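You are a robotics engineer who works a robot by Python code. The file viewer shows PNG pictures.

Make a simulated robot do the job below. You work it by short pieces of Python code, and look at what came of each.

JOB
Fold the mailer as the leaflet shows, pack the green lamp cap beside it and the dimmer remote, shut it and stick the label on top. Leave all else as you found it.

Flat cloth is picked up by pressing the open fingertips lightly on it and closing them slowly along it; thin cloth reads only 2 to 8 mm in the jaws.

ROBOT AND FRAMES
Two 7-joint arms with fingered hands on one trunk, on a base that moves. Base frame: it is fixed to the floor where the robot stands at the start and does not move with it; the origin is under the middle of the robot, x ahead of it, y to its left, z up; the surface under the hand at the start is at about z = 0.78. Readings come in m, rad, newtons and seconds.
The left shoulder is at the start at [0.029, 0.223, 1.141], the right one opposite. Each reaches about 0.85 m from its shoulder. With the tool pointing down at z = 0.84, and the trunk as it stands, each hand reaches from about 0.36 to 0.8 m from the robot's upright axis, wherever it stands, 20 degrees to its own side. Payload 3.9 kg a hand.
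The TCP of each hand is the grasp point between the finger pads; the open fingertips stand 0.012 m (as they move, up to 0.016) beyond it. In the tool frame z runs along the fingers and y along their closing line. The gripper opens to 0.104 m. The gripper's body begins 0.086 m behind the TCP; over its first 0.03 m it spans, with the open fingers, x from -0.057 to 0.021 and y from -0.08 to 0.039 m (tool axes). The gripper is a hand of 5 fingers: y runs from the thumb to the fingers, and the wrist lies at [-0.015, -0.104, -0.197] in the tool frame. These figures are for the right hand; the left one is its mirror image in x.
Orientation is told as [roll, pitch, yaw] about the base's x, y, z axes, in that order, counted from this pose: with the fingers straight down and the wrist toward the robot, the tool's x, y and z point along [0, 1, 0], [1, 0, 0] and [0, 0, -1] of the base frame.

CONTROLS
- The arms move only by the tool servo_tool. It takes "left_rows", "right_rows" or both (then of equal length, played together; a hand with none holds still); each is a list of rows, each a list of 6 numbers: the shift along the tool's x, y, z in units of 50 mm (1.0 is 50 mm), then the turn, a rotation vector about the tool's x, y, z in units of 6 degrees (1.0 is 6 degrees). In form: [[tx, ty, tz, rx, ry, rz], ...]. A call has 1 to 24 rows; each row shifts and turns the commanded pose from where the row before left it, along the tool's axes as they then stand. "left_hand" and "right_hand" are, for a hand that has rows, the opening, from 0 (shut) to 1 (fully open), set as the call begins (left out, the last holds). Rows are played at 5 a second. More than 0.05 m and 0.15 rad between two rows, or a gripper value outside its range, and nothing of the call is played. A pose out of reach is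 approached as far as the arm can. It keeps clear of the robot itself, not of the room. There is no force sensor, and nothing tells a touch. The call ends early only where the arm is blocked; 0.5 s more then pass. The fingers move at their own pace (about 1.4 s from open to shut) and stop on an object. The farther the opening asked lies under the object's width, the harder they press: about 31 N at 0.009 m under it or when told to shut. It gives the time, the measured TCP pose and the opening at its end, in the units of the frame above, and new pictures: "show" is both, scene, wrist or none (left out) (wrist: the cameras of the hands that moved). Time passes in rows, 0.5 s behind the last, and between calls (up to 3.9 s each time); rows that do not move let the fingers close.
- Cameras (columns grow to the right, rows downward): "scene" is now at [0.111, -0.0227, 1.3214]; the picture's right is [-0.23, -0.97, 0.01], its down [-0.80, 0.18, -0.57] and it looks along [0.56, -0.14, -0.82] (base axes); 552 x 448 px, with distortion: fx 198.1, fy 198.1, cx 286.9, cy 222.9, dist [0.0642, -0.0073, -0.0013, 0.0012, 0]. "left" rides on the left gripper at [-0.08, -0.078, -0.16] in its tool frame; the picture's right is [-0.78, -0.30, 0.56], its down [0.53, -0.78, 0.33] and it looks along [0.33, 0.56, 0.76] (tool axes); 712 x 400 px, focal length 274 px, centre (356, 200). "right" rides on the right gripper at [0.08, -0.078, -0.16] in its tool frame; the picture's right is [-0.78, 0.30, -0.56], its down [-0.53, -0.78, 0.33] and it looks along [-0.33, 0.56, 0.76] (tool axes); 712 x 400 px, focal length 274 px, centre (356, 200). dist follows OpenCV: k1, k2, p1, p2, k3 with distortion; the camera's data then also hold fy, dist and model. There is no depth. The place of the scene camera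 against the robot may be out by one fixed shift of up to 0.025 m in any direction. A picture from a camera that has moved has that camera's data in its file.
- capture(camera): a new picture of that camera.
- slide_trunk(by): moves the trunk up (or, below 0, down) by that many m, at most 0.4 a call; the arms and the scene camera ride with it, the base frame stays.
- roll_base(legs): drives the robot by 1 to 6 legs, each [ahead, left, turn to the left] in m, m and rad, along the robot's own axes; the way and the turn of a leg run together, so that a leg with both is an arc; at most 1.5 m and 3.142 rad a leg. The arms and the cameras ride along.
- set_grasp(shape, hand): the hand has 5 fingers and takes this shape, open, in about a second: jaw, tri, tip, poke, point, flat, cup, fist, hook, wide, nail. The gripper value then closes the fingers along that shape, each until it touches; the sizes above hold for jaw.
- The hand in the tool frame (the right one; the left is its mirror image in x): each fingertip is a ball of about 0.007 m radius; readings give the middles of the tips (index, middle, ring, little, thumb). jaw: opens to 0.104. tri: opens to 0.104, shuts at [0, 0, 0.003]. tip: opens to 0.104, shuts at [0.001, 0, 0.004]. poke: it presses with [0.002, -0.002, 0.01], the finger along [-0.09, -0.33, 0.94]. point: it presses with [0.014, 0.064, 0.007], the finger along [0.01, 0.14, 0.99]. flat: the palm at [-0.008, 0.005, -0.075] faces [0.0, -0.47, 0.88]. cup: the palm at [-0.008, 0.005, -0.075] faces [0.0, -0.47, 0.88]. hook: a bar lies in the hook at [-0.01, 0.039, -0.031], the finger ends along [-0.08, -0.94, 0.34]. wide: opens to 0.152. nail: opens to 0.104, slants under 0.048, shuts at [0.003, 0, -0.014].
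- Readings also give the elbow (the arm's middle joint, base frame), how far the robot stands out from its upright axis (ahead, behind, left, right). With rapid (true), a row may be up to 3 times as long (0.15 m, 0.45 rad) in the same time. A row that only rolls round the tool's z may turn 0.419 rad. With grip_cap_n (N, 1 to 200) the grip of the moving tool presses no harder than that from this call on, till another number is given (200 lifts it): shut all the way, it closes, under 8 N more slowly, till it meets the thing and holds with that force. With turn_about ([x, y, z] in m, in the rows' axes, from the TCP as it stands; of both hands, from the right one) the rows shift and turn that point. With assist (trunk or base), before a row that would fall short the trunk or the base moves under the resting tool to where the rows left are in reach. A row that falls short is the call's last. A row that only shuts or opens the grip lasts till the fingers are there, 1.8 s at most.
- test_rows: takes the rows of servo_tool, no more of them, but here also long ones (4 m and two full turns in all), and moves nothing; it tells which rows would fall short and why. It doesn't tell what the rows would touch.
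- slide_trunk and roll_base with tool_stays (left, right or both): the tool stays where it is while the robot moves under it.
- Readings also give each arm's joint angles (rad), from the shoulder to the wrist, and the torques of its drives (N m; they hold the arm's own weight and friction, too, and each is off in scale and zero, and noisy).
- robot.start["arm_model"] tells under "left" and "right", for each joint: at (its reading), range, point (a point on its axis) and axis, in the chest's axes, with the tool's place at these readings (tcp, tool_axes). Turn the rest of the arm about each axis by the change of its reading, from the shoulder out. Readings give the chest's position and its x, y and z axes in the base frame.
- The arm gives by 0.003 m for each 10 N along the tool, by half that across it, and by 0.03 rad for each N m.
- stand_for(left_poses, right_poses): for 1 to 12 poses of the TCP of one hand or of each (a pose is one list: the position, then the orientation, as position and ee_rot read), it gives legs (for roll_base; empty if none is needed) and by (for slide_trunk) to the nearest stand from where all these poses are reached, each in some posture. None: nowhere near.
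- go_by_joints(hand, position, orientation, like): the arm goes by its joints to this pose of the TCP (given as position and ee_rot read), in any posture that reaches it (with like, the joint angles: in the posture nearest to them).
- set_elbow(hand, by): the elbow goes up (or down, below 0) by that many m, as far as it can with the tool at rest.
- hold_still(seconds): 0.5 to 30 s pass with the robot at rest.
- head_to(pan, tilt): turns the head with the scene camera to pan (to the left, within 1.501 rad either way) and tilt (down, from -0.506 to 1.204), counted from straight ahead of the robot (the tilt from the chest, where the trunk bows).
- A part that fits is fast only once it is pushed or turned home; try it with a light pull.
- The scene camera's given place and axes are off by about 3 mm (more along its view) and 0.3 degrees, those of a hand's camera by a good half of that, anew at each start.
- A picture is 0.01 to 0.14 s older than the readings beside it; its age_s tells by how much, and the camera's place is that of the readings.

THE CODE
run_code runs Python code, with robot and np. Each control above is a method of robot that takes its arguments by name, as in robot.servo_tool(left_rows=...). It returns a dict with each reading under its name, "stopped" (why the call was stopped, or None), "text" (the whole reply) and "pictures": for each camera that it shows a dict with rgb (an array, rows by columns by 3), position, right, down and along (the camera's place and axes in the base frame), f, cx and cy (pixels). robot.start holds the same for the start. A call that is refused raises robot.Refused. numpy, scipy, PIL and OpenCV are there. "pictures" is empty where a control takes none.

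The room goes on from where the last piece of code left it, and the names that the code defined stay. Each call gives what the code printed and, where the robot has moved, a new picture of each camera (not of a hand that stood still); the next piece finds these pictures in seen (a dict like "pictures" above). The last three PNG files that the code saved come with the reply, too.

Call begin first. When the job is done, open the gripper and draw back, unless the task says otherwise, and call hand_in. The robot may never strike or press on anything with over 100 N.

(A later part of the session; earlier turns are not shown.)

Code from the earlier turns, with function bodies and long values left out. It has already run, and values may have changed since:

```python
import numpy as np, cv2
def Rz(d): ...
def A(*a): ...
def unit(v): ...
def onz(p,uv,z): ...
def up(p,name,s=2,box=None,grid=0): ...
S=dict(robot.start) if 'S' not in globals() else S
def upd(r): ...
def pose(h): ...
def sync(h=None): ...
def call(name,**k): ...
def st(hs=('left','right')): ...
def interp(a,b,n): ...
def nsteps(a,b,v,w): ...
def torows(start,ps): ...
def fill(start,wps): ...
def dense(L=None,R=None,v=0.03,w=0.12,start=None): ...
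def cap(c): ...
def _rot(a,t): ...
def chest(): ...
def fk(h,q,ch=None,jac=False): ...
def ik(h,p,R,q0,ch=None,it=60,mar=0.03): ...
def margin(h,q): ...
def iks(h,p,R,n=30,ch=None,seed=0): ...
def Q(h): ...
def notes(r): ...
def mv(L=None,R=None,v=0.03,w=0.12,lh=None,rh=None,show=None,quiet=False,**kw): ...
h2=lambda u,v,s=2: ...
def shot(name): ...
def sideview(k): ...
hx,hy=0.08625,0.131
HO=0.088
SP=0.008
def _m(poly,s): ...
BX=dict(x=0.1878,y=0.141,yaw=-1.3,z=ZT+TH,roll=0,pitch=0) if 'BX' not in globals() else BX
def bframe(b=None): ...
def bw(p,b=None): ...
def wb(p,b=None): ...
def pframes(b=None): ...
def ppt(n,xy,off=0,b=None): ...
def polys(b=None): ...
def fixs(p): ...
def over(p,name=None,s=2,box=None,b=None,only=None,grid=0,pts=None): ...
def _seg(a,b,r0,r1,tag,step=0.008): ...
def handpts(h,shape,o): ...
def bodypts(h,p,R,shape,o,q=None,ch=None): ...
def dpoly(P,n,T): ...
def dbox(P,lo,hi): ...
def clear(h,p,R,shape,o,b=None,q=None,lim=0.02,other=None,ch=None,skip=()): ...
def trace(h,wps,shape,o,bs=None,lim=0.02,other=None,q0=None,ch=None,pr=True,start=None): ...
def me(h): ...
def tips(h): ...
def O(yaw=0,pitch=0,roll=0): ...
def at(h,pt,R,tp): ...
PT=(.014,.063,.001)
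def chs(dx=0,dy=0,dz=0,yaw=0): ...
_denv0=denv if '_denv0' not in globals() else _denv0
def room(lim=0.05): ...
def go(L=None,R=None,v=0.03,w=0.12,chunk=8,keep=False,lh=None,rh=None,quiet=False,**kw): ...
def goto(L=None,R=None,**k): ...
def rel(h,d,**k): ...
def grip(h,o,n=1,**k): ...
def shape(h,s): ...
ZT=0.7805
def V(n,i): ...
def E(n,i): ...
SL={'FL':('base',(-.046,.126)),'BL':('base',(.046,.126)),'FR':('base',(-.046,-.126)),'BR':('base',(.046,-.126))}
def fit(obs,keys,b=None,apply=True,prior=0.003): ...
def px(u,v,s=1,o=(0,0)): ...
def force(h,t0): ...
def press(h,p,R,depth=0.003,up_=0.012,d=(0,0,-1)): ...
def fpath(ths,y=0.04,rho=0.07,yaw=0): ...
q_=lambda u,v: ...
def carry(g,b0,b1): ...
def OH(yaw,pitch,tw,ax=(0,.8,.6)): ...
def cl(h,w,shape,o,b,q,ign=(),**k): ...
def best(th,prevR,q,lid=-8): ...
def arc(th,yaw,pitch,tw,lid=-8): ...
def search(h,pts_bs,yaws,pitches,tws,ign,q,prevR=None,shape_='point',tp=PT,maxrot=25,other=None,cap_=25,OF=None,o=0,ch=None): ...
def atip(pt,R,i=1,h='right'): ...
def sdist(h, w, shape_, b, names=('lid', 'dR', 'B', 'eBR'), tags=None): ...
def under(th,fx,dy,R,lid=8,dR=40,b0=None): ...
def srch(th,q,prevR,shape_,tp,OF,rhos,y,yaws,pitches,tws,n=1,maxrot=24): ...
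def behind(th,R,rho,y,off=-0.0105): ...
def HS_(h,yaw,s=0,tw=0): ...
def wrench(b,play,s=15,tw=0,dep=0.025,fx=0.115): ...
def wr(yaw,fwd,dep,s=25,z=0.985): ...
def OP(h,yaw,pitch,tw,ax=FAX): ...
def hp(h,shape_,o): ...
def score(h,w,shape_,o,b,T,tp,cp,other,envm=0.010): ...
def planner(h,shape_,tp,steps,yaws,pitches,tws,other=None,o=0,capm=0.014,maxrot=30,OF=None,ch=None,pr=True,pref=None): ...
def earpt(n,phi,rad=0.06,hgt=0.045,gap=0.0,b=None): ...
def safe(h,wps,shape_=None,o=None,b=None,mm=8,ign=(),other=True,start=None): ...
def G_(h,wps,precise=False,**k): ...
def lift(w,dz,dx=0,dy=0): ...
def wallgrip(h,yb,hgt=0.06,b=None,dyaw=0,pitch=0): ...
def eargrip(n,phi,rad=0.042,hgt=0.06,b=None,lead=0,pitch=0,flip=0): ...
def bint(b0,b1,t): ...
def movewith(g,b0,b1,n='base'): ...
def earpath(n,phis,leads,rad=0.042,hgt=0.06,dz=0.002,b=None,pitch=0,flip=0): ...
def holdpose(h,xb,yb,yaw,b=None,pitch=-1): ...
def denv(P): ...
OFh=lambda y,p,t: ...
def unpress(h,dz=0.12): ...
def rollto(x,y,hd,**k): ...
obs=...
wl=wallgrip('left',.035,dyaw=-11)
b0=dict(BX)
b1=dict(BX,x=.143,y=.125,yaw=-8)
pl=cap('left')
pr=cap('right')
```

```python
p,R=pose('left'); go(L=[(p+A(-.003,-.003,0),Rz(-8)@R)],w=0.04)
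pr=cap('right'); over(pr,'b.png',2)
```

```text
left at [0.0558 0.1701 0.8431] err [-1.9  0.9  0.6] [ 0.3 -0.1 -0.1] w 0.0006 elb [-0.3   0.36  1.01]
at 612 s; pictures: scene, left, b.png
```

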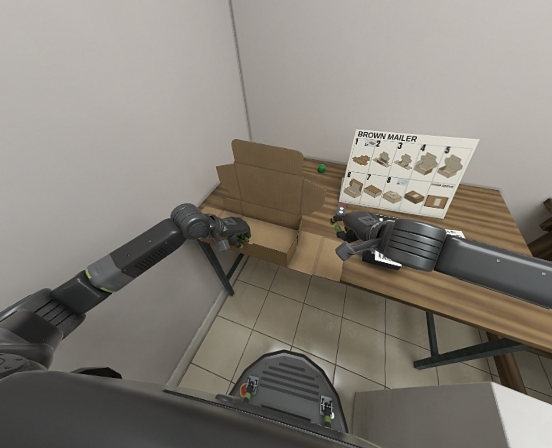

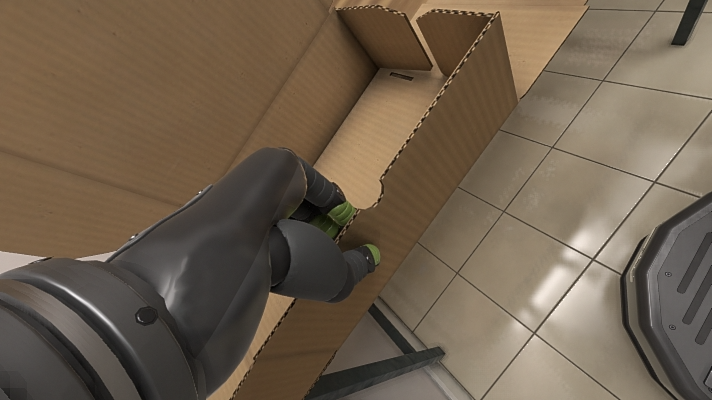

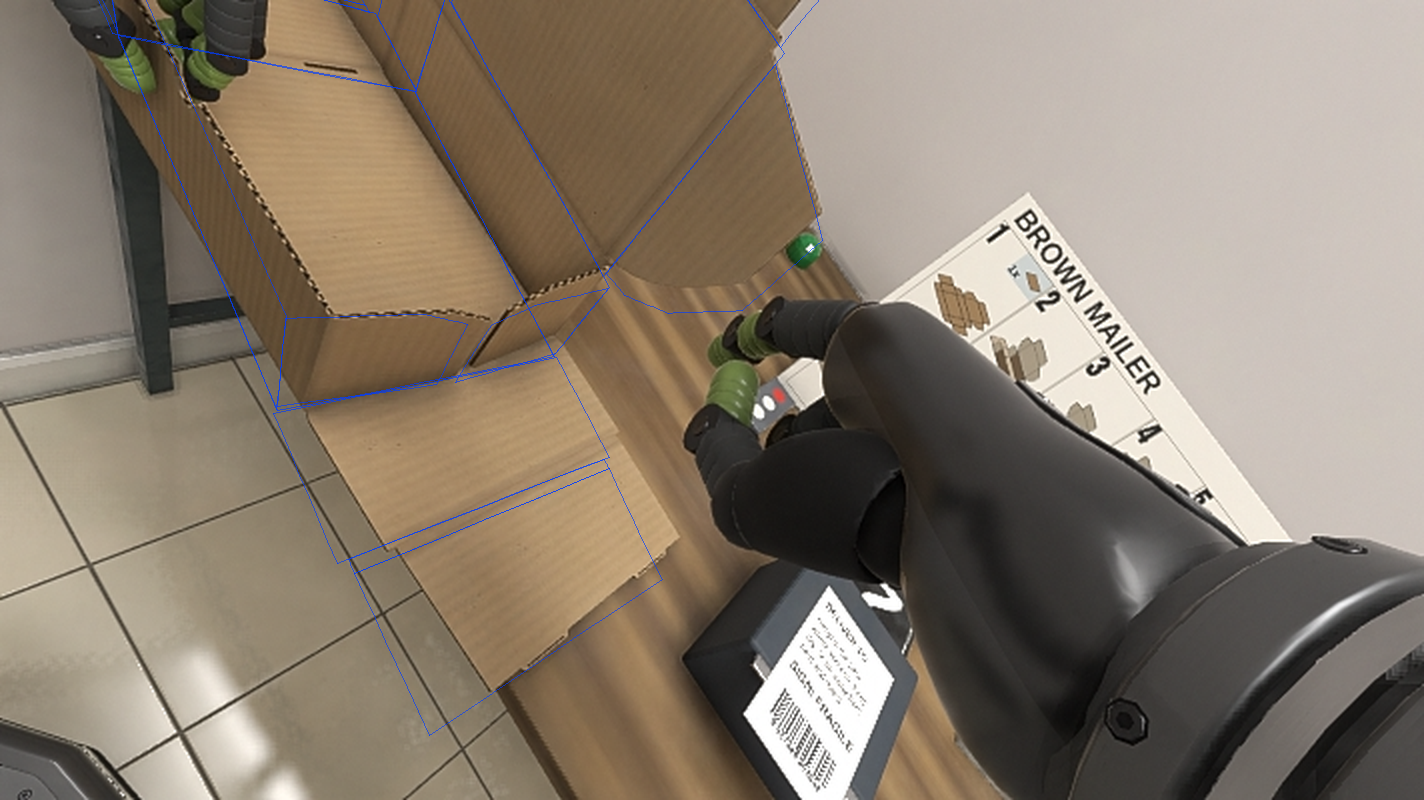

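```python
p,R=pose('left'); go(L=[(p,Rz(6)@R),(p+A(0,0,.006),Rz(6)@R)],w=0.05,v=0.003)
pr=cap('right'); over(pr,'b.png',2)
```

```text
left at [0.0563 0.1692 0.8499] err [ 0.5 -0.9  0.8] [-0.   0.1  0.1] w 0.0006 elb [-0.3   0.36  1.01]
at 614 s; pictures: scene, left, b.png
```

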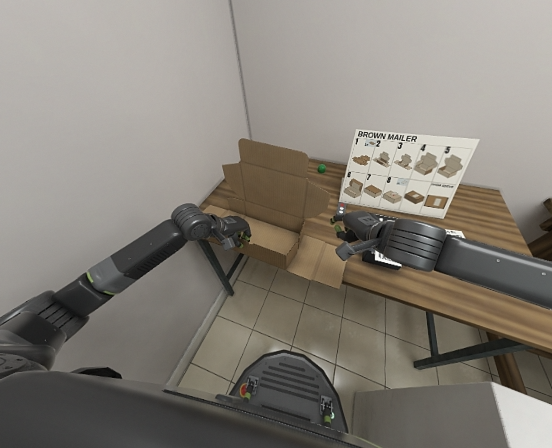

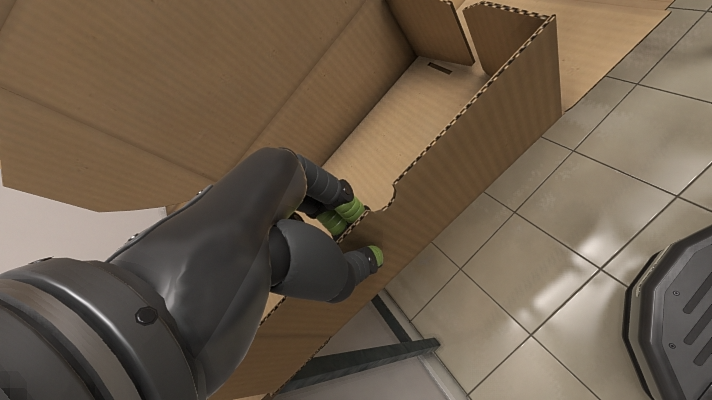

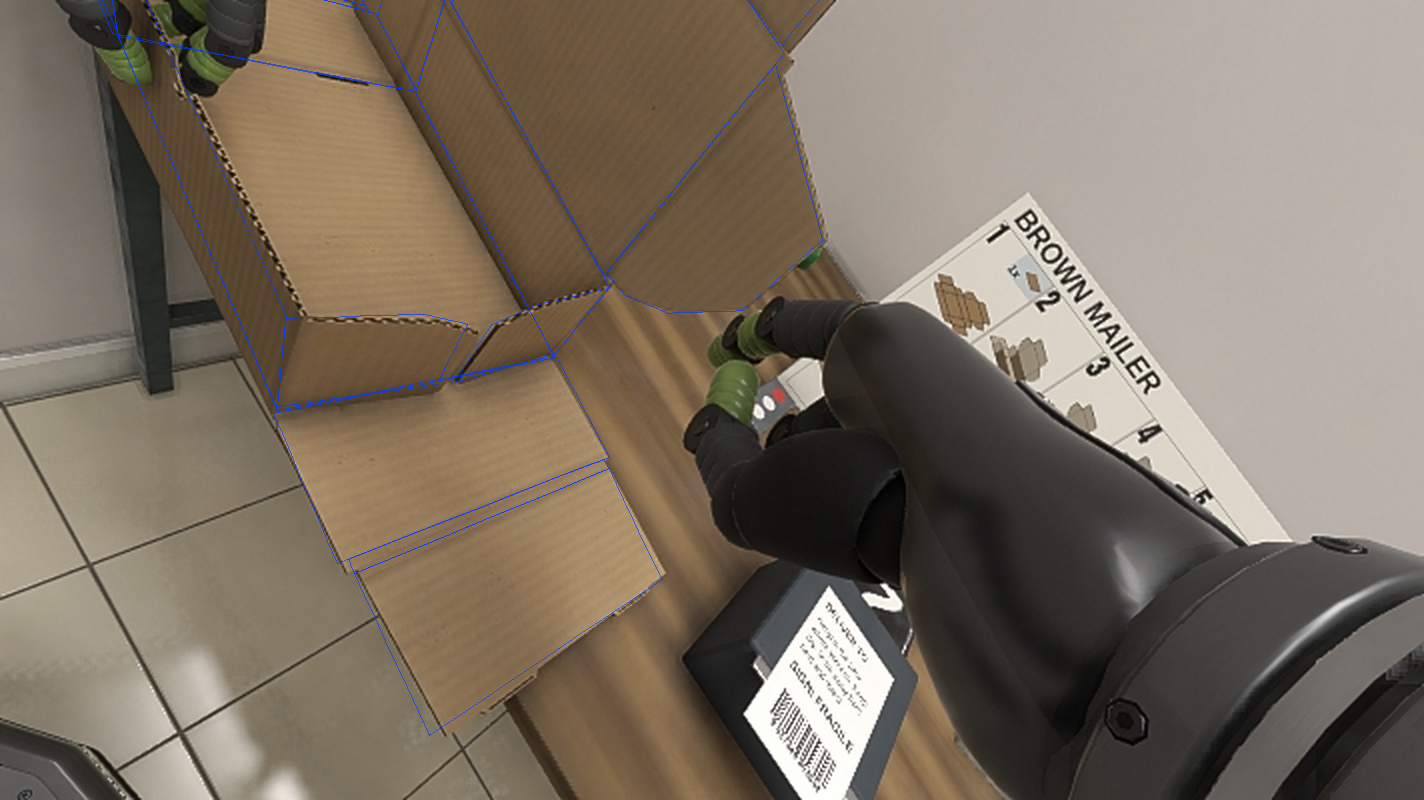

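```python
rel('left',(0,0,-.005),v=0.005,quiet=True); grip('left',.35,3); rel('left',(0,0,.07),v=0.02,quiet=True)
hw=holdpose('left',0.003,.065,0)
safe('left',[lift(hw,.12),lift(hw,.02)],'jaw',.75,mm=6)
go(L=[lift(hw,.12)],lh=.75,chunk=4); press('left',*hw,depth=0.008)
pl=cap('left'); pr=cap('right'); over(pl,'a.png',2); over(pr,'b.png',2)
```

```text
left at [0.1543 0.1882 0.9142] err [-0.7 -0.7 -0.3] [-0.1 -0.1 -0. ] w 0.0776 elb [-0.22  0.32  1.02] 
left at [0.1578 0.189  0.7944] err [2.8 0.1 7.9] [ 0.  -1.1  0.2] w 0.0762 elb [-0.23  0.3   0.99] 
left pressing at [0.1578 0.189  0.7944] tips z [0.791  0.7918 0.7934 0.808  0.7906] F [-1.4  0.2 13.8]
at 624 s; pictures: scene, left, a.png, b.png
```

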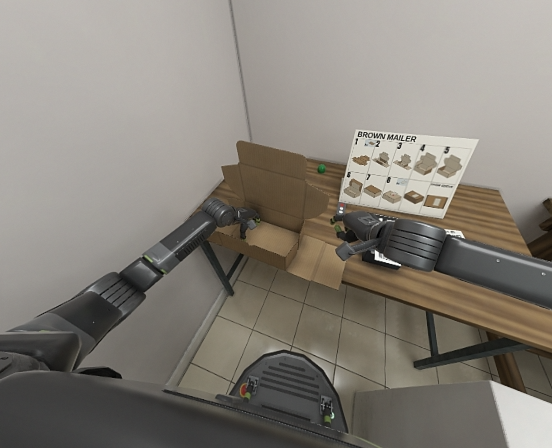

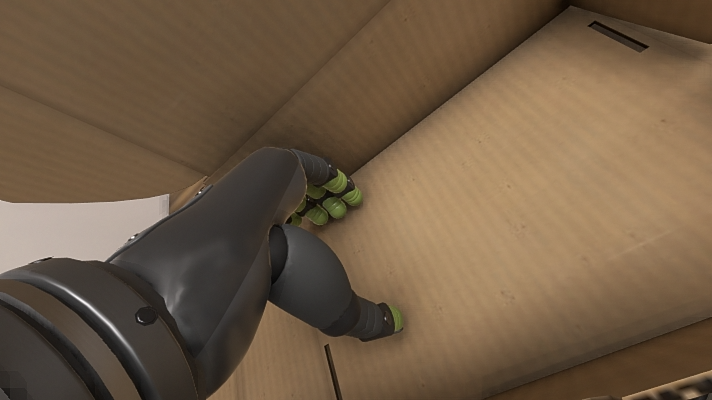

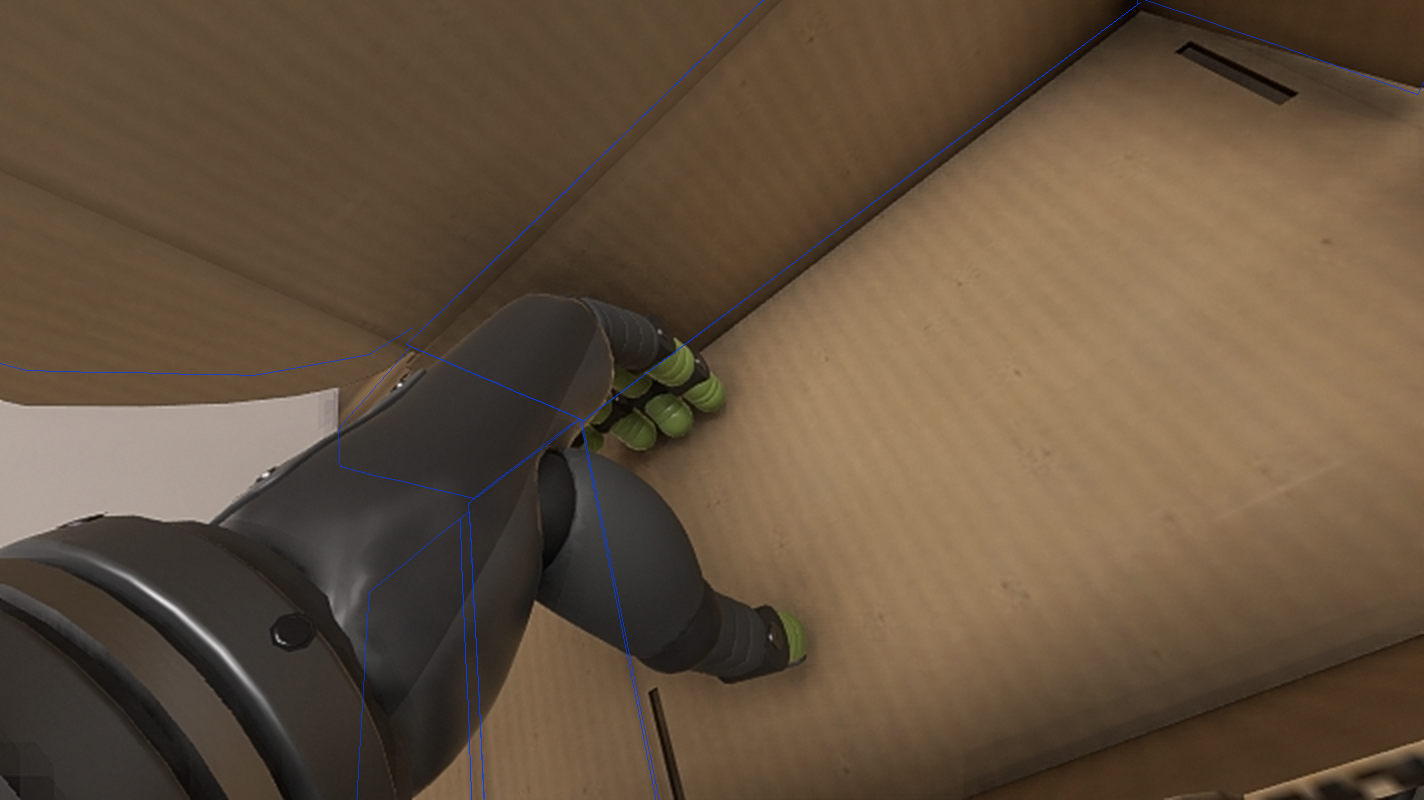

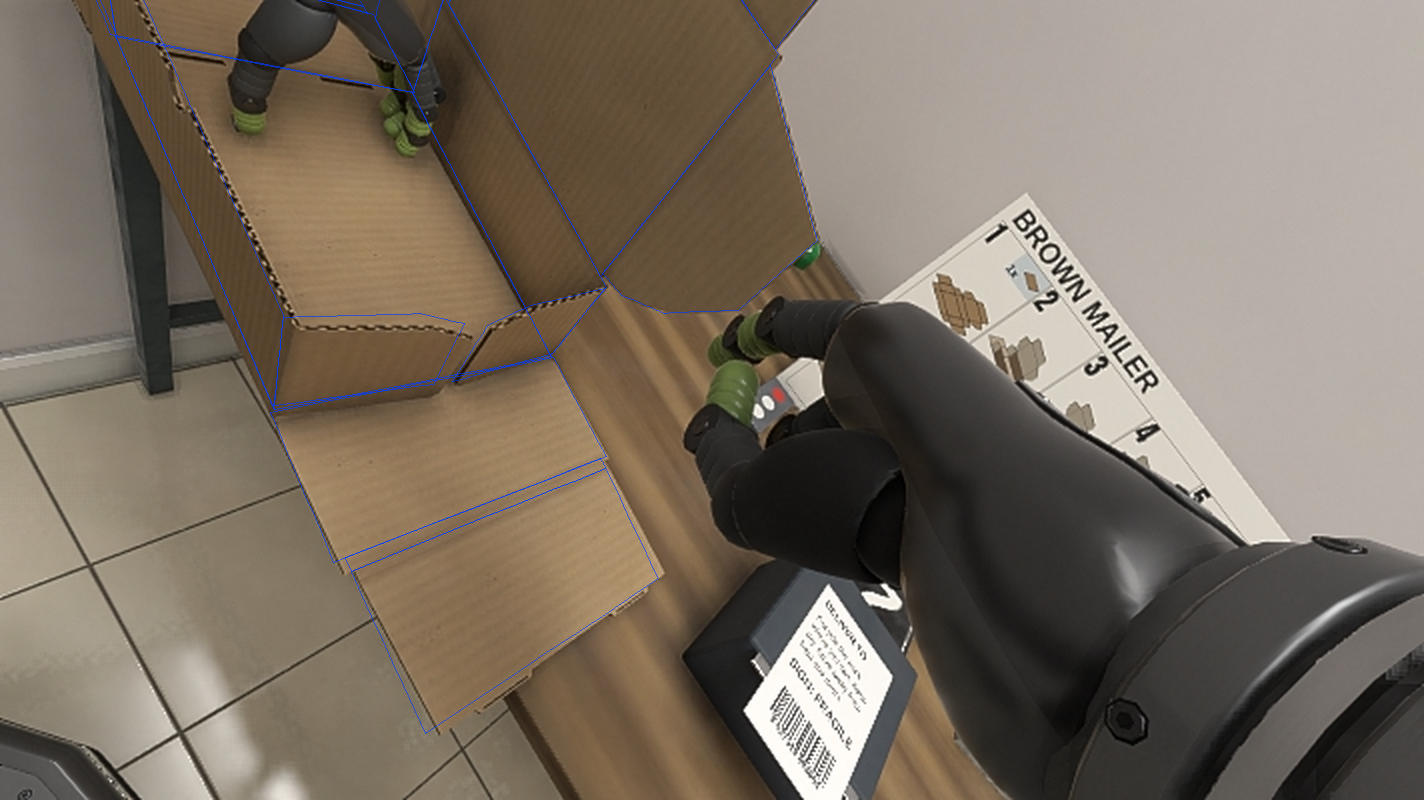

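```python
obs=[(pr,V('F',1),px(294,326,2)),(pr,V('F',0),px(277,415,2)),(pr,V('iR',1),px(439,734,2)),(pr,V('iR',2),px(664,574,2)),(pr,SL['BL'],px(347,82,2)),(pl,SL['BR'],px(1237,73,2)),(pr,V('dR',4),px(820,245,2)),(pr,V('eFR',2),px(471,337,2)),(pr,V('eBR',2),px(489,327,2)),(pr,V('oR',1),px(345,574,2))]
fit(obs,['x','y','yaw','F','B','eFR','eBR'])
def denv(P):
    d=_denv0(P); d['cab']=dbox(P,(-1,-.71,0),(-.122,-.415,.948))
    d['block']=np.minimum(dbox(P,(.14,-.375,.78),(.275,-.24,.865)),dbox(P,(.115,-.35,.845),(.25,-.26,.872)))
    P2=P.copy(); P2[:,0]-=0.025*P[:,1]; d['table']=dbox(P2,(.065,-.85,.75),(.76,.5,ZT))
    return d
def sidept(sd,o,s,i,a,x=-.068,gap=0,b=None):
    sy=1 if sd=='L' else -1; b=dict(BX if b is None else b,**{'o'+sd:o,'s'+sd:s,'i'+sd:i})
    return ppt('i'+sd,(x,sy*(hy+HO+SP+a)),-0.0095-gap,b),b,('i'+sd,)
SEQ=[(0,0,0,.075,-.068,.010),(0,0,0,.075,-.068),(8,1,0,.075,-.068),(16,3,2,.072,-.066),(25,6,5,.066,-.063),(35,10,8,.06,-.06),(48,11,8,.055,-.055),(62,11,8,.05,-.05),(76,11,8,.05,-.045),(90,11,8,.05,-.04),(90,28,24,.05,-.04),(90,45,37,.05,-.04),(89,65,40,.05,-.04)]
stepsS=[sidept('R',*s_) for s_ in SEQ]; oth=me('left')
WS=planner('right','point',PT,stepsS,range(37,113,15),(-15,0,15,30,45),(-90,-60,-30,0,30),oth,pref=lambda g,k:abs(g[0]-82)*.03)
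```

```text
fit {'x': 0.137, 'y': 0.1227, 'yaw': -6.0, 'F': 90.3, 'B': 88.7, 'eFR': 82.1, 'eBR': 85.5} res px [0.1 1.4 1.2 0.7 1.3 2.8 2.5 0.3 0.  1.8]
0 (82, -15, -60) [ 0.09  -0.201  0.786] (0, 'iR:fing', 0.58)
1 (82, -15, -60) [ 0.09  -0.201  0.796] (7, 'iR:fing', 0.59)
2 (82, -15, -60) [ 0.09  -0.201  0.821] (6, 'iR:fing', 0.63)
3 (82, 0, -60) [ 0.092 -0.198  0.842] (1, 'iR:fing', 0.67)
4 (82, 30, -60) [ 0.096 -0.185  0.855] (8, 'iR:fing', 0.5)
5 (82, 30, -60) [ 0.102 -0.162  0.88 ] (13, 'iR:fing', 0.42)
6 (82, 30, -60) [ 0.11  -0.134  0.901] (17, 'iR:fing', 0.38)
7 (82, 30, -60) [ 0.118 -0.103  0.915] (19, 'iR:fing', 0.37)
8 (82, 0, -60) [ 0.127 -0.066  0.942] (14, 'iR:curl', 0.82)
9 (82, 0, -60) [ 0.136 -0.031  0.944] (19, 'iR:fing', 0.79)
10 (82, 0, -60) [ 0.139 -0.003  0.931] (23, 'iR:fing', 0.7)
11 (82, 0, -60) [0.141 0.014 0.908] (22, 'iR:fing', 0.64)
12 (82, 0, -60) [0.141 0.016 0.886] (18, 'iR:thumb', 0.62)
at 624 s; pictures: none, as the robot has not moved
```

```python
for (a,x) in ((.075,-.068),(.06,-.068)):
  pt,b,_=sidept('R',0,0,0,a,x,.004); print(a,pt)
  for y in (35,50,65,80):
    for p_ in (15,30,45):
      for t in (-60,-30,0,30):
        w_=at('right',pt,OP('right',y,p_,t),PT); q,e=ik('right',*w_,Q('right'))
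        if e>1e-3: continue
        c=clear('right',*w_,'point',0,b,q,0.06)
        worst=min([v for k,v in c.items() if not k.startswith('iR:fing')])
        if worst>5 and c.get('iR:fing',9)>-3: print(y,p_,t,'m %.2f'%margin('right',q),fk('right',q)[2][3].round(2),{k:v for k,v in c.items() if v<22 or 'cab' in k or 'block' in k})
```

```text
0.075 [ 0.0378 -0.1705  0.7695]
0.06 [ 0.0394 -0.1556  0.7695]
at 624 s; pictures: none, as the robot has not moved
```

```python
pt,b,_=sidept('R',0,0,0,.075,-.068,.004)
for y in (20,50,80):
    for p_ in (15,30,45):
      for t in (-60,-30,0,30):
        w_=at('right',pt,OP('right',y,p_,t),PT); q,e=ik('right',*w_,Q('right'))
        c=clear('right',*w_,'point',0,b,q,0.06)
        print(y,p_,t,'e %.3f m %.2f'%(e,margin('right',q)),fk('right',q)[2][3].round(2),{k:v for k,v in c.items() if v<10})
```

```text
20 15 -60 e 0.000 m 0.43 [-0.14 -0.57  1.08] {'iR:fing': -8, 'cab:fore': 0}
20 15 -30 e 0.000 m 0.43 [-0.16 -0.56  1.06] {'iR:fing': -8, 'cab:fore': -16}
20 15 0 e 0.000 m 0.43 [-0.18 -0.55  1.03] {'iR:fing': -8, 'cab:fore': -26}
20 15 30 e 0.000 m 0.42 [-0.19 -0.53  1.01] {'iR:fing': -8, 'cab:upper': -3, 'cab:fore': -31}
20 30 -60 e 0.000 m 0.53 [-0.17 -0.56  1.06] {'iR:fing': -7, 'cab:fore': -41}
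20 30 -30 e 0.000 m 0.57 [-0.19 -0.56  1.03] {'iR:fing': -7, 'cab:fore': -54}
20 30 0 e 0.000 m 0.59 [-0.21 -0.54  1.  ] {'iR:fing': -7, 'cab:upper': -3, 'cab:fore': -58}
20 30 30 e 0.000 m 0.58 [-0.23 -0.53  0.98] {'iR:fing': -7, 'cab:upper': -26, 'cab:fore': -67}
20 45 -60 e 0.000 m 0.71 [-0.18 -0.55  1.03] {'iR:fing': -2, 'cab:fore': -64}
20 45 -30 e 0.000 m 0.80 [-0.2  -0.54  1.  ] {'iR:fing': -2, 'cab:upper': -7, 'cab:fore': -78}
20 45 0 e 0.000 m 0.83 [-0.23 -0.52  0.98] {'iR:fing': -2, 'cab:upper': -31, 'cab:fore': -90}
20 45 30 e 0.000 m 0.46 [-0.25 -0.51  0.96] {'iR:fing': -2, 'cab:upper': -50, 'cab:fore': -91}
50 15 -60 e 0.000 m 0.64 [-0.13 -0.57  1.13] {'iR:fing': -8}
50 15 -30 e 0.000 m 0.63 [-0.16 -0.58  1.09] {'iR:fing': -8, 'cab:fore': 6}
50 15 0 e 0.000 m 0.58 [-0.19 -0.59  1.08] {'iR:fing': -8, 'table:curl': 9, 'cab:fore': -21}
50 15 30 e 0.000 m 0.51 [-0.19 -0.58  1.06] {'iR:fing': -8, 'cab:fore': -29}
50 30 -60 e 0.000 m 0.77 [-0.25 -0.57  1.02] {'iR:fing': -6, 'cab:fore': -49}
50 30 -30 e 0.000 m 0.78 [-0.29 -0.56  0.99] {'iR:fing': -6, 'table:curl': 9, 'cab:wrist': 4, 'cab:upper': -15, 'cab:fore': -78}
50 30 0 e 0.000 m 0.75 [-0.3  -0.56  0.99] {'iR:fing': -6, 'table:curl': 0, 'cab:wrist': -8, 'cab:upper': -19, 'cab:fore': -83}
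50 30 30 e 0.000 m 0.68 [-0.28 -0.57  1.01] {'iR:fing': -6, 'cab:wrist': 3, 'cab:upper': -1, 'cab:fore': -77}
50 45 -60 e 0.000 m 0.50 [-0.18 -0.57  1.05] {'iR:fing': -1, 'cab:wrist': 5, 'cab:fore': -46}
50 45 -30 e 0.000 m 0.40 [-0.2  -0.56  1.03] {'iR:fing': -1, 'table:curl': -2, 'cab:wrist': -12, 'cab:fore': -67}
50 45 0 e 0.000 m 0.70 [-0.38 -0.43  0.92] {'iR:fing': -1, 'table:curl': 0, 'cab:wrist': -23, 'cab:upper': -74, 'cab:fore': -79}
50 45 30 e 0.000 m 0.70 [-0.4  -0.43  0.92] {'iR:fing': -1, 'cab:wrist': -9, 'cab:upper': -74, 'cab:fore': -79}
80 15 -60 e 0.000 m 0.09 [-0.04 -0.49  1.19] {'iR:fing': -8, 'table:thumb': 0, 'block:wrist': 9}
80 15 -30 e 0.000 m 0.05 [-0.05 -0.5   1.18] {'iR:fing': -8, 'table:thumb': 8}
80 15 0 e 0.000 m 0.03 [-0.06 -0.51  1.18] {'iR:fing': -8, 'table:curl': 1}
80 15 30 e 0.000 m 0.05 [-0.07 -0.53  1.18] {'iR:fing': -8, 'table:curl': -11}
80 30 -60 e 0.000 m 0.88 [-0.12 -0.54  1.08] {'iR:fing': -5, 'table:thumb': -8}
80 30 -30 e 0.000 m 0.76 [-0.12 -0.54  1.08] {'iR:fing': -5, 'table:curl': -6, 'table:thumb': -1}
80 30 0 e 0.000 m 0.64 [-0.12 -0.55  1.09] {'iR:fing': -5, 'table:curl': -18}
80 30 30 e 0.000 m 0.51 [-0.12 -0.55  1.1 ] {'iR:fing': -5, 'table:palm': -2, 'table:curl': -22}
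80 45 -60 e 0.000 m 0.83 [-0.18 -0.5   0.99] {'iR:fing': -1, 'table:palm': 5, 'table:curl': -3, 'table:wrist': -10, 'table:thumb': -17, 'table:cam': -3, 'table:fore': 5, 'cab:upper': -23, 'cab:fore': -51}
80 45 -30 e 0.000 m 0.90 [-0.18 -0.51  0.99] {'iR:fing': -1, 'table:palm': -3, 'table:curl': -17, 'table:wrist': -32, 'table:thumb': -6, 'table:fore': -17, 'cab:upper': -17, 'cab:fore': -53}
80 45 0 e 0.000 m 1.03 [-0.17 -0.52  1.  ] {'iR:fing': -1, 'table:palm': -16, 'table:curl': -23, 'table:wrist': -21, 'table:fore': -5, 'cab:upper': -4, 'cab:fore': -53}
80 45 30 e 0.000 m 1.04 [-0.17 -0.54  1.03] {'iR:fing': -1, 'table:palm': -25, 'table:curl': -23, 'table:wrist': 9, 'cab:fore': -40}
at 624 s; pictures: none, as the robot has not moved
```

```python
def scoop(sd,o,s,i,pitch,x=-.068,gap=0,op=.3,d=.018,b=None,dyaw=0,roll=0):
    h='right' if sd=='R' else 'left'; sy=1 if sd=='L' else -1; b=dict(BX if b is None else b,**{'o'+sd:o,'s'+sd:s,'i'+sd:i})
    E_=ppt('i'+sd,(x,sy*(hy+HO+SP+.087)),-0.002-gap,b); w=op*.052
    tipT=A(0,-.008-w,.003); mid=A(0,-.028-w*.22,-.05); f=unit(tipT-mid); n=A(0,f[2],-f[1])
    Et=tipT-f*d+n*.0085; R=O(b['yaw']-sy*(90+dyaw),pitch,roll)
    return (E_-R@Et,R),b
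CF=[(0,0,0,48,.008),(0,0,0,48,0),(8,1,0,48,0),(16,3,2,48,0),(25,6,5,44,0),(35,10,8,32,0),(48,11,8,20,0),(62,11,8,8,0),(76,11,8,0,0),(90,12,10,-8,0)]
for dy_ in (0,-15):
    W_=[scoop('R',o_,s_,i_,p_,gap=g_,dyaw=dy_) for o_,s_,i_,p_,g_ in CF]
    q0=ik('right',*lift(W_[0][0],.1,0,-.03),Q('right'))[0]
    trace('right',[w[0] for w in W_],'jaw',.3,[w[1] for w in W_],0.03,oth,q0=q0,start=lift(W_[0][0],.1,0,-.03))
    print(fk('right',ik('right',*W_[0][0],q0)[0])[2][3])
```

```text
0 [ 0.039 -0.159  0.776] e 0.000 m 0.86 [ 0.8  0.8 -1.7  1.3  0.2  0.9  0.6] {'iR:fing': 0, 'iR:thumb': 6, 'table:fing': 5, 'table:palm': 28, 'table:wrist': 0, 'table:thumb': 14, 'table:fore': 15, 'cab:fore': 4}
1 [ 0.039 -0.159  0.784] e 0.000 m 0.88 [ 0.8  0.8 -1.7  1.3  0.2  0.9  0.6] {'iR:fing': 8, 'iR:thumb': 0, 'table:fing': 13, 'table:wrist': 7, 'table:thumb': 16, 'table:fore': 22, 'cab:fore': 9}
2 [ 0.039 -0.157  0.81 ] e 0.000 m 0.87 [ 0.9  0.8 -1.7  1.4  0.2  0.8  0.6] {'iR:fing': 14, 'iR:thumb': 0, 'table:thumb': 18, 'cab:fore': 23}
3 [ 0.04  -0.15   0.841] e 0.000 m 0.87 [ 0.9  0.9 -1.7  1.5  0.2  0.7  0.7] {'iR:fing': 22, 'iR:thumb': 0}
4 [ 0.042 -0.134  0.874] e 0.000 m 0.83 [ 1.   0.9 -1.7  1.7  0.2  0.6  0.8] {'iR:fing': 27, 'iR:thumb': 0}
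5 [ 0.044 -0.108  0.903] e 0.000 m 0.60 [ 1.4  0.9 -2.   1.8  0.1  0.3  1. ] {'iR:fing': 30, 'iR:thumb': 0}
6 [ 0.048 -0.077  0.925] e 0.000 m 0.32 [ 1.7  0.6 -2.2  1.9  0.1  0.1  1.3] {'iR:thumb': -1}
7 [ 0.052 -0.04   0.94 ] e 0.000 m 0.12 [ 2.   0.3 -2.4  1.8  0.3  0.1  1.5] {'iR:thumb': -1}
8 [0.056 0.    0.946] e 0.000 m 0.03 [ 2.1  0.  -2.5  1.7  0.3  0.2  1.7] {'iR:thumb': -3}
9 [0.061 0.046 0.941] e 0.000 m 0.03 [ 2.1 -0.2 -2.5  1.5 -0.1  0.3  2.3] {'iR:thumb': -7, 'other:fing': -14, 'other:palm': 13}
[-0.1236 -0.5209  1.0462]
0 [ 0.045 -0.16   0.776] e 0.000 m 0.78 [ 0.3  0.7 -0.9  1.5 -0.2  0.6  0.8] {'iR:fing': 0, 'iR:thumb': 6, 'table:fing': 2, 'table:wrist': 28, 'table:thumb': 13, 'cab:upper': -26, 'cab:fore': -74}
1 [ 0.045 -0.16   0.784] e 0.000 m 1.03 [ 0.3  0.8 -0.9  1.5 -0.2  0.6  0.8] {'iR:fing': 8, 'iR:thumb': -1, 'table:fing': 10, 'table:thumb': 13, 'cab:upper': -23, 'cab:fore': -69}
2 [ 0.045 -0.159  0.81 ] e 0.000 m 0.92 [ 0.3  0.8 -0.9  1.6 -0.2  0.5  0.9] {'iR:fing': 13, 'iR:thumb': 0, 'table:thumb': 16, 'cab:upper': -11, 'cab:fore': -55}
3 [ 0.046 -0.151  0.841] e 0.000 m 0.82 [ 0.3  0.9 -1.   1.7 -0.2  0.4  0.9] {'iR:fing': 20, 'iR:thumb': 0, 'cab:upper': 2, 'cab:fore': -41}
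4 [ 0.048 -0.135  0.874] e 0.000 m 0.68 [ 0.5  0.9 -1.1  1.8 -0.3  0.3  1.1] {'iR:fing': 23, 'iR:thumb': 0, 'cab:fore': -1}
5 [ 0.05  -0.11   0.903] e 0.000 m 0.53 [ 1.1  0.9 -1.7  2.  -0.3 -0.1  1.4] {'iR:fing': 22, 'iR:thumb': 0}
6 [ 0.053 -0.078  0.925] e 0.000 m 0.36 [ 1.7  0.7 -2.2  2.  -0.  -0.2  1.5] {'iR:fing': 20, 'iR:thumb': -1}
7 [ 0.057 -0.041  0.94 ] e 0.000 m 0.15 [ 2.   0.3 -2.4  1.9  0.3 -0.2  1.6] {'iR:fing': 19, 'iR:thumb': -1}
8 [ 0.06  -0.001  0.946] e 0.000 m 0.03 [ 2.1 -0.  -2.5  1.8  0.7 -0.   1.6] {'iR:fing': 19, 'iR:thumb': -4}
9 [0.064 0.045 0.941] e 0.000 m 0.13 [ 1.9 -0.  -2.3  1.5  1.9 -0.4  0.3] {'iR:fing': 19, 'iR:thumb': -7, 'other:fing': -11, 'other:palm': 13}
[-0.2261 -0.5283  0.9815]
at 624 s; pictures: none, as the robot has not moved
```

```python
def chat(x,y,hd):
    bx,by,bh=S['robot x, y, heading']; c,C=chest(); M=Rz(np.degrees(hd-bh))
    return A(x,y,0)+M@(c-A(bx,by,0)),M@C
def elbows(h,w,ch=None,n=24,shape_='jaw',o=.3):
    out=[]
    for m,q,pts in iks(h,*w,n=n,ch=ch):
        P,r,t=bodypts(h,*w,shape_,o,q,ch); d=denv(P); a=(t=='fore')|(t=='upper')
        out.append((round(m,2),q.round(1),pts[3].round(2),{k:round(float((d[k]-r)[a].min())*1000) for k in ('cab','wallL','block','table')}))
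    return out
w0=scoop('R',0,0,0,42,gap=.007,dyaw=-3)[0]
print(clear('right',*w0,'jaw',.3,None,None,0.04))
for stn in ((-.26,-.115,.26),(-.22,-.11,.3)):
    print(stn)
    for e_ in elbows('right',w0,chat(*stn))[:8]: print('  ',e_)
```

```text
{'sR:fing': 35, 'iR:fing': -4, 'iR:thumb': 4, 'table:fing': 2, 'table:palm': 38, 'table:wrist': 23, 'table:thumb': 16, 'block:palm': 37, 'block:wrist': 39}
(-0.26, -0.115, 0.26)
   (0.75, array([-0.1,  0.9, -0.8,  1.8, -0.4,  0.5,  0.8]), array([-0.13, -0.57,  1.01]), {'cab': -18, 'wallL': 753, 'block': 55, 'table': 38})
   (0.75, array([ 0.2,  1. , -1.1,  1.8,  0.1,  0.5,  0.5]), array([-0.09, -0.58,  1.04]), {'cab': 19, 'wallL': 753, 'block': 55, 'table': 38})
   (0.75, array([-0.3,  0.5, -0.2,  1.8,  1.9, -0.9, -1.7]), array([-0.24, -0.5 ,  0.94]), {'cab': -90, 'wallL': 753, 'block': 54, 'table': 38})
   (0.75, array([-0.3,  0.6, -0.3,  1.8,  2. , -0.8, -1.8]), array([-0.22, -0.52,  0.96]), {'cab': -80, 'wallL': 753, 'block': 54, 'table': 38})
   (0.75, array([-0.3,  0.5, -0.1,  1.8, -1.2,  0.9,  1.4]), array([-0.24, -0.49,  0.94]), {'cab': -91, 'wallL': 753, 'block': 55, 'table': 38})
   (0.67, array([-0.4,  0.3,  0. ,  1.8,  1.7, -1.1, -1.7]), array([-0.26, -0.44,  0.92]), {'cab': -89, 'wallL': 753, 'block': 54, 'table': 38})
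   (0.08, array([-0.2, -0.3,  0.6,  1.8, -2. ,  1.8,  1.4]), array([-0.25, -0.25,  0.91]), {'cab': 59, 'wallL': 669, 'block': 55, 'table': 38})
   (0.07, array([-0.1, -0.3,  0.7,  1.8, -2. ,  1.8,  1.4]), array([-0.25, -0.25,  0.91]), {'cab': 61, 'wallL': 665, 'block': 54, 'table': 38})
(-0.22, -0.11, 0.3)
   (0.66, array([-0. ,  1.1, -1. ,  1.9,  0.2,  0.5,  0.3]), array([-0.06, -0.58,  1.05]), {'cab': 42, 'wallL': 746, 'block': 55, 'table': 38})
   (0.66, array([-0.4,  0.9, -0.5,  1.9, -0.6,  0.5,  0.9]), array([-0.14, -0.57,  1.01]), {'cab': -24, 'wallL': 746, 'block': 55, 'table': 38})
   (0.66, array([-0.5,  0.6, -0.2,  1.9,  2.1, -0.7, -1.9]), array([-0.2 , -0.53,  0.98]), {'cab': -64, 'wallL': 746, 'block': 54, 'table': 38})
   (0.63, array([-0.5,  0.5, -0.1,  1.9,  1.9, -0.9, -1.8]), array([-0.23, -0.5 ,  0.96]), {'cab': -77, 'wallL': 746, 'block': 54, 'table': 38})
   (0.63, array([-0.5,  0.2,  0.1,  1.9,  1.7, -1.1, -1.7]), array([-0.26, -0.44,  0.94]), {'cab': -78, 'wallL': 746, 'block': 54, 'table': 38})
   (0.63, array([-0.5,  0.4, -0. ,  1.9, -1.3,  1. ,  1.4]), array([-0.24, -0.48,  0.95]), {'cab': -84, 'wallL': 746, 'block': 55, 'table': 38})
   (0.07, array([-0.3, -0.3,  0.6,  1.9, -1.9,  1.8,  1.4]), array([-0.25, -0.25,  0.92]), {'cab': 57, 'wallL': 673, 'block': 54, 'table': 38})
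   (0.05, array([ 1.1,  0.9, -2.5,  1.9,  1.3,  0.9, -0.5]), array([ 0.1 , -0.51,  1.11]), {'cab': 112, 'wallL': 746, 'block': 49, 'table': 38})
at 624 s; pictures: none, as the robot has not moved
```

```python
r=call('servo_tool',left_rows=torows(pose('left'),[lift(pose('left'),.008),lift(pose('left'),.018)]))
rollto(-0.25,-0.115,0.27,tool_stays='both'); st(); print(room())
hw=holdpose('left',-0.002,.07,-20); print({k:v for k,v in clear('left',*hw,'jaw',.65,None,None,0.03).items() if k[0] in 'FBl'})
go(L=[lift(hw,.02)],lh=.65,chunk=3); press('left',*hw,depth=0.008); oth=me('left')
shape('right','jaw'); grip('right',.3,3)
w0=scoop('R',0,0,0,38,gap=0,d=.013,dyaw=0)[0]; print(w0[0],clear('right',*w0,'jaw',.3,None,None,0.03))
wa=lift(w0,.10,-.003,-.03)
safe('right',[wa],mm=10); go(R=[wa],chunk=4); st('right')
```

```text
['cut short: leg 1'] [-0.2732, -0.1125, 0.106]
left p [0.1557 0.1905 0.8031] rpy [-0.1  1.4 -7.7] w 0.0787 jaw q [ 0.29  0.75 -0.51  1.81  0.59 -1.07  0.34] elb [-0.22   0.334  0.992]
right p [ 0.08   -0.1524  0.9702] rpy [ -0.2 -10.2  30.3] w 0.0959 point q [ 1.17  0.81 -1.49  2.49  0.44 -1.39  1.27] elb [ 0.009 -0.536  1.125]
t 627.2 base [-0.2732, -0.1125, 0.106] chest [-0.2986, -0.1174, 1.2217]
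{}
{'B:fing': 21}
left at [0.1418 0.1917 0.8139] err [-0.5 -0.8 -0.6] [ 0.2 -0.1  0.2] w 0.0678 elb [-0.22  0.36  1.02] 
left at [0.1439 0.1916 0.7952] err [ 1.6 -0.9  8.7] [-0.3 -1.1  0.2] w 0.0664 elb [-0.23  0.35  1.01] 
left pressing at [0.1439 0.1916 0.7952] tips z [0.791  0.7917 0.7957 0.8087 0.7924] F [-1.8 -0.9 15.5]
[ 0.0387 -0.1623  0.7828] {'iR:fing': 4, 'iR:thumb': 0, 'table:fing': 9, 'table:thumb': 16, 'block:wrist': 29}
right at [ 0.0365 -0.1939  0.8827] err [ 0.8 -1.6 -0.1] [ 0.2 -0.  -0. ] w 0.0307 elb [-0.1  -0.62  1.14] 
right p [ 0.0365 -0.1939  0.8827] rpy [  0.  -38.2  84. ] w 0.0307 jaw q [ 0.96  1.19 -1.73  2.02  0.03  0.42  0.8 ] elb [-0.096 -0.62   1.136]
t 637.6 base [-0.2733, -0.1125, 0.106] chest [-0.3015, -0.1194, 1.221]
at 638 s; pictures: scene, right, left
```

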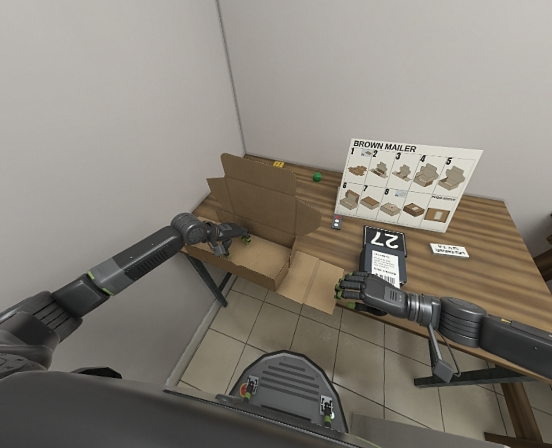

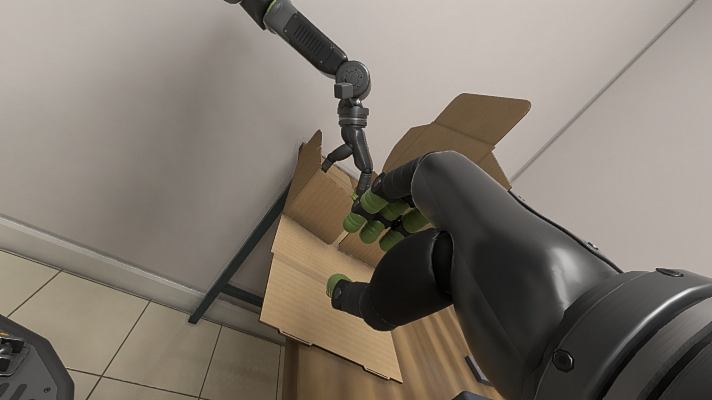

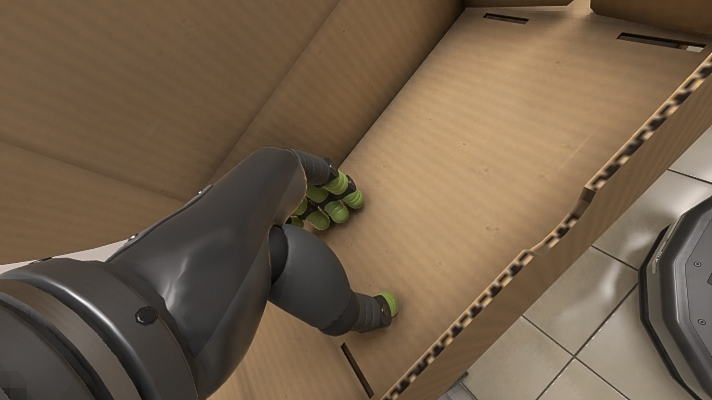

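```python
ey=Rz(BX['yaw'])@A(0,1,0)
w1=(w0[0]-ey*.022+A(0,0,0),w0[1])
safe('right',[w1],mm=3); goto(R=[w1],chunk=2,v=0.02); st('right'); print(room(0.1))
pr=cap('right'); over(pr,'a.png',2,pts=tips('right')); print(tips('right'))
```

```text
right at [ 0.0367 -0.1851  0.7804] err [ 0.3 -0.9 -2.4] [ 0.2 -0.  -0. ] w 0.0307 elb [-0.09 -0.58  1.07] {'right:cab': 42}
right p [ 0.0366 -0.1824  0.7823] rpy [ -0.2 -37.6  84.2] w 0.0307 jaw q [ 0.71  1.   -1.64  1.73  0.09  0.5   0.6 ] elb [-0.084 -0.584  1.072]
t 640.5 base [-0.2733, -0.1125, 0.106] chest [-0.3015, -0.1193, 1.221]
{'left:wallL': 66, 'right:cab': 44}
[[ 0.0327 -0.162   0.7938]
 [ 0.0497 -0.1631  0.7939]
 [ 0.0652 -0.1659  0.796 ]
 [ 0.0806 -0.1745  0.8077]
 [ 0.0349 -0.199   0.7661]]
at 641 s; pictures: scene, right, a.png
```

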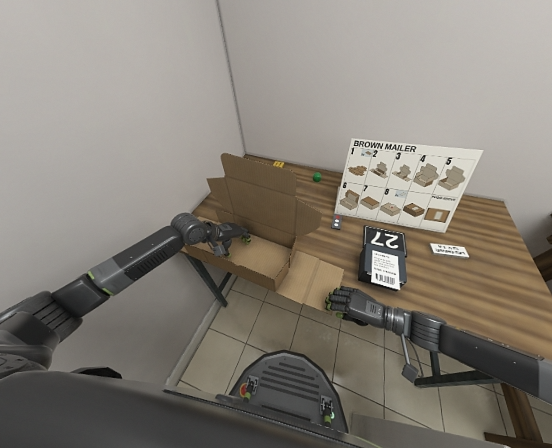

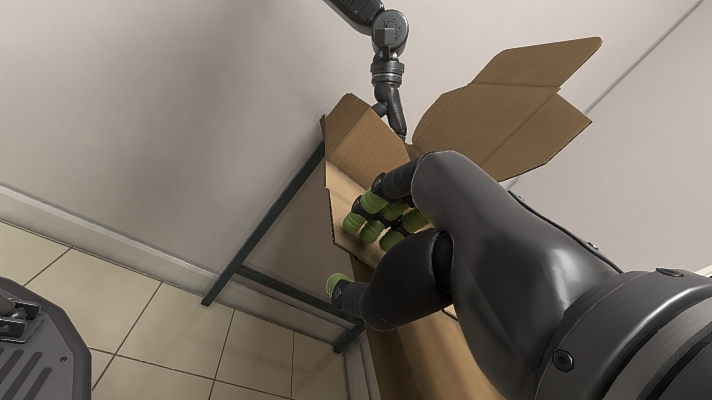

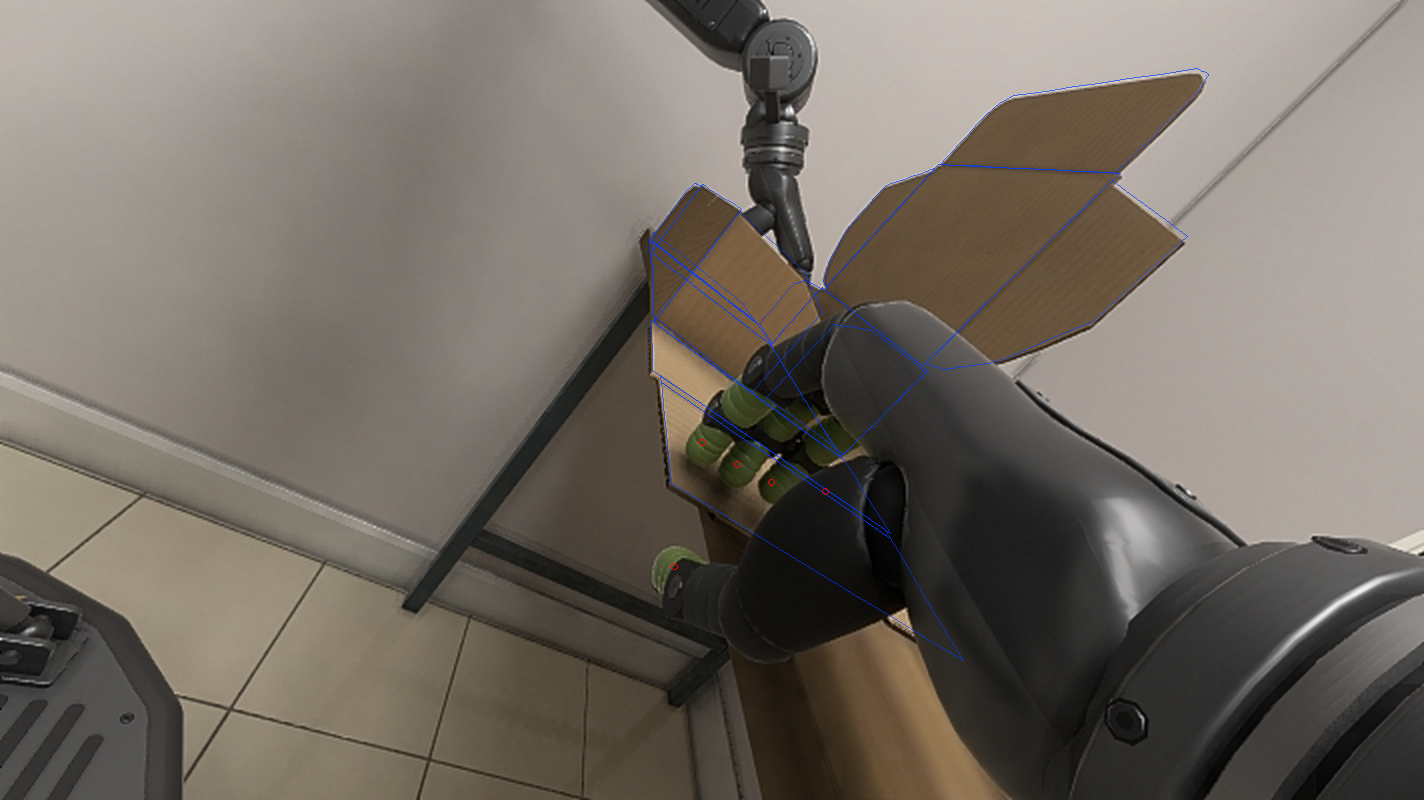

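```python
CF=[(0,0,0,38),(4,1,0,38),(9,2,1,38),(16,4,3,38),(25,7,5,36),(35,10,8,30),(48,11,8,20),(62,11,8,10),(76,11,8,4),(88,11,8,0)]
W_=[scoop('R',o_,s_,i_,p_,d=.015+min(k,3)*.001) for k,(o_,s_,i_,p_) in enumerate(CF)]
WS=[w[0] for w in W_]; WS[0]=w0
trace('right',WS,'jaw',.3,[w[1] for w in W_],0.02,oth)
go(R=WS[:5],v=0.008,chunk=4)
pr=cap('right'); over(pr,'a.png',2,b=W_[4][1])
```

```text
0 [ 0.039 -0.162  0.783] e 0.000 m 0.79 [ 0.7  0.9 -1.6  1.7  0.1  0.5  0.6] {'iR:fing': 4, 'iR:thumb': 0, 'table:fing': 9, 'table:thumb': 16}
1 [ 0.039 -0.16   0.795] e 0.000 m 0.75 [ 0.7  1.  -1.6  1.8  0.1  0.4  0.6] {'iR:fing': 5, 'iR:thumb': 0, 'table:thumb': 16}
2 [ 0.039 -0.157  0.813] e 0.000 m 0.69 [ 0.8  1.  -1.7  1.8  0.1  0.4  0.7] {'iR:fing': 10, 'iR:thumb': 0}
3 [ 0.04  -0.149  0.84 ] e 0.000 m 0.61 [ 0.8  1.  -1.7  1.9  0.1  0.4  0.7] {'iR:fing': 17, 'iR:thumb': 0}
4 [ 0.042 -0.133  0.872] e 0.000 m 0.50 [ 1.   1.  -1.8  2.   0.1  0.2  0.8] {'iR:thumb': 0}
5 [ 0.044 -0.108  0.902] e 0.000 m 0.40 [ 1.3  0.9 -2.   2.1  0.1  0.   1. ] {'iR:thumb': 0}
6 [ 0.048 -0.077  0.925] e 0.000 m 0.35 [ 1.6  0.7 -2.2  2.2  0.2 -0.2  1.1] {'iR:thumb': -1}
7 [ 0.052 -0.04   0.94 ] e 0.000 m 0.26 [ 1.9  0.4 -2.3  2.1  0.5 -0.2  1.2] {'iR:thumb': -2}
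8 [0.056 0.002 0.947] e 0.000 m 0.21 [ 2.   0.1 -2.4  2.   0.6 -0.1  1.3] {'iR:thumb': -5}
9 [0.06  0.038 0.946] e 0.000 m 0.14 [ 2.1 -0.1 -2.4  1.8  0.8 -0.   1.4] {'iR:thumb': -8}
right at [ 0.0394 -0.1352  0.8723] err [-2.3 -2.   0. ] [ 0.  -0.2 -0.1] w 0.0296 elb [-0.06 -0.59  1.11]
at 646 s; pictures: scene, right, a.png
```

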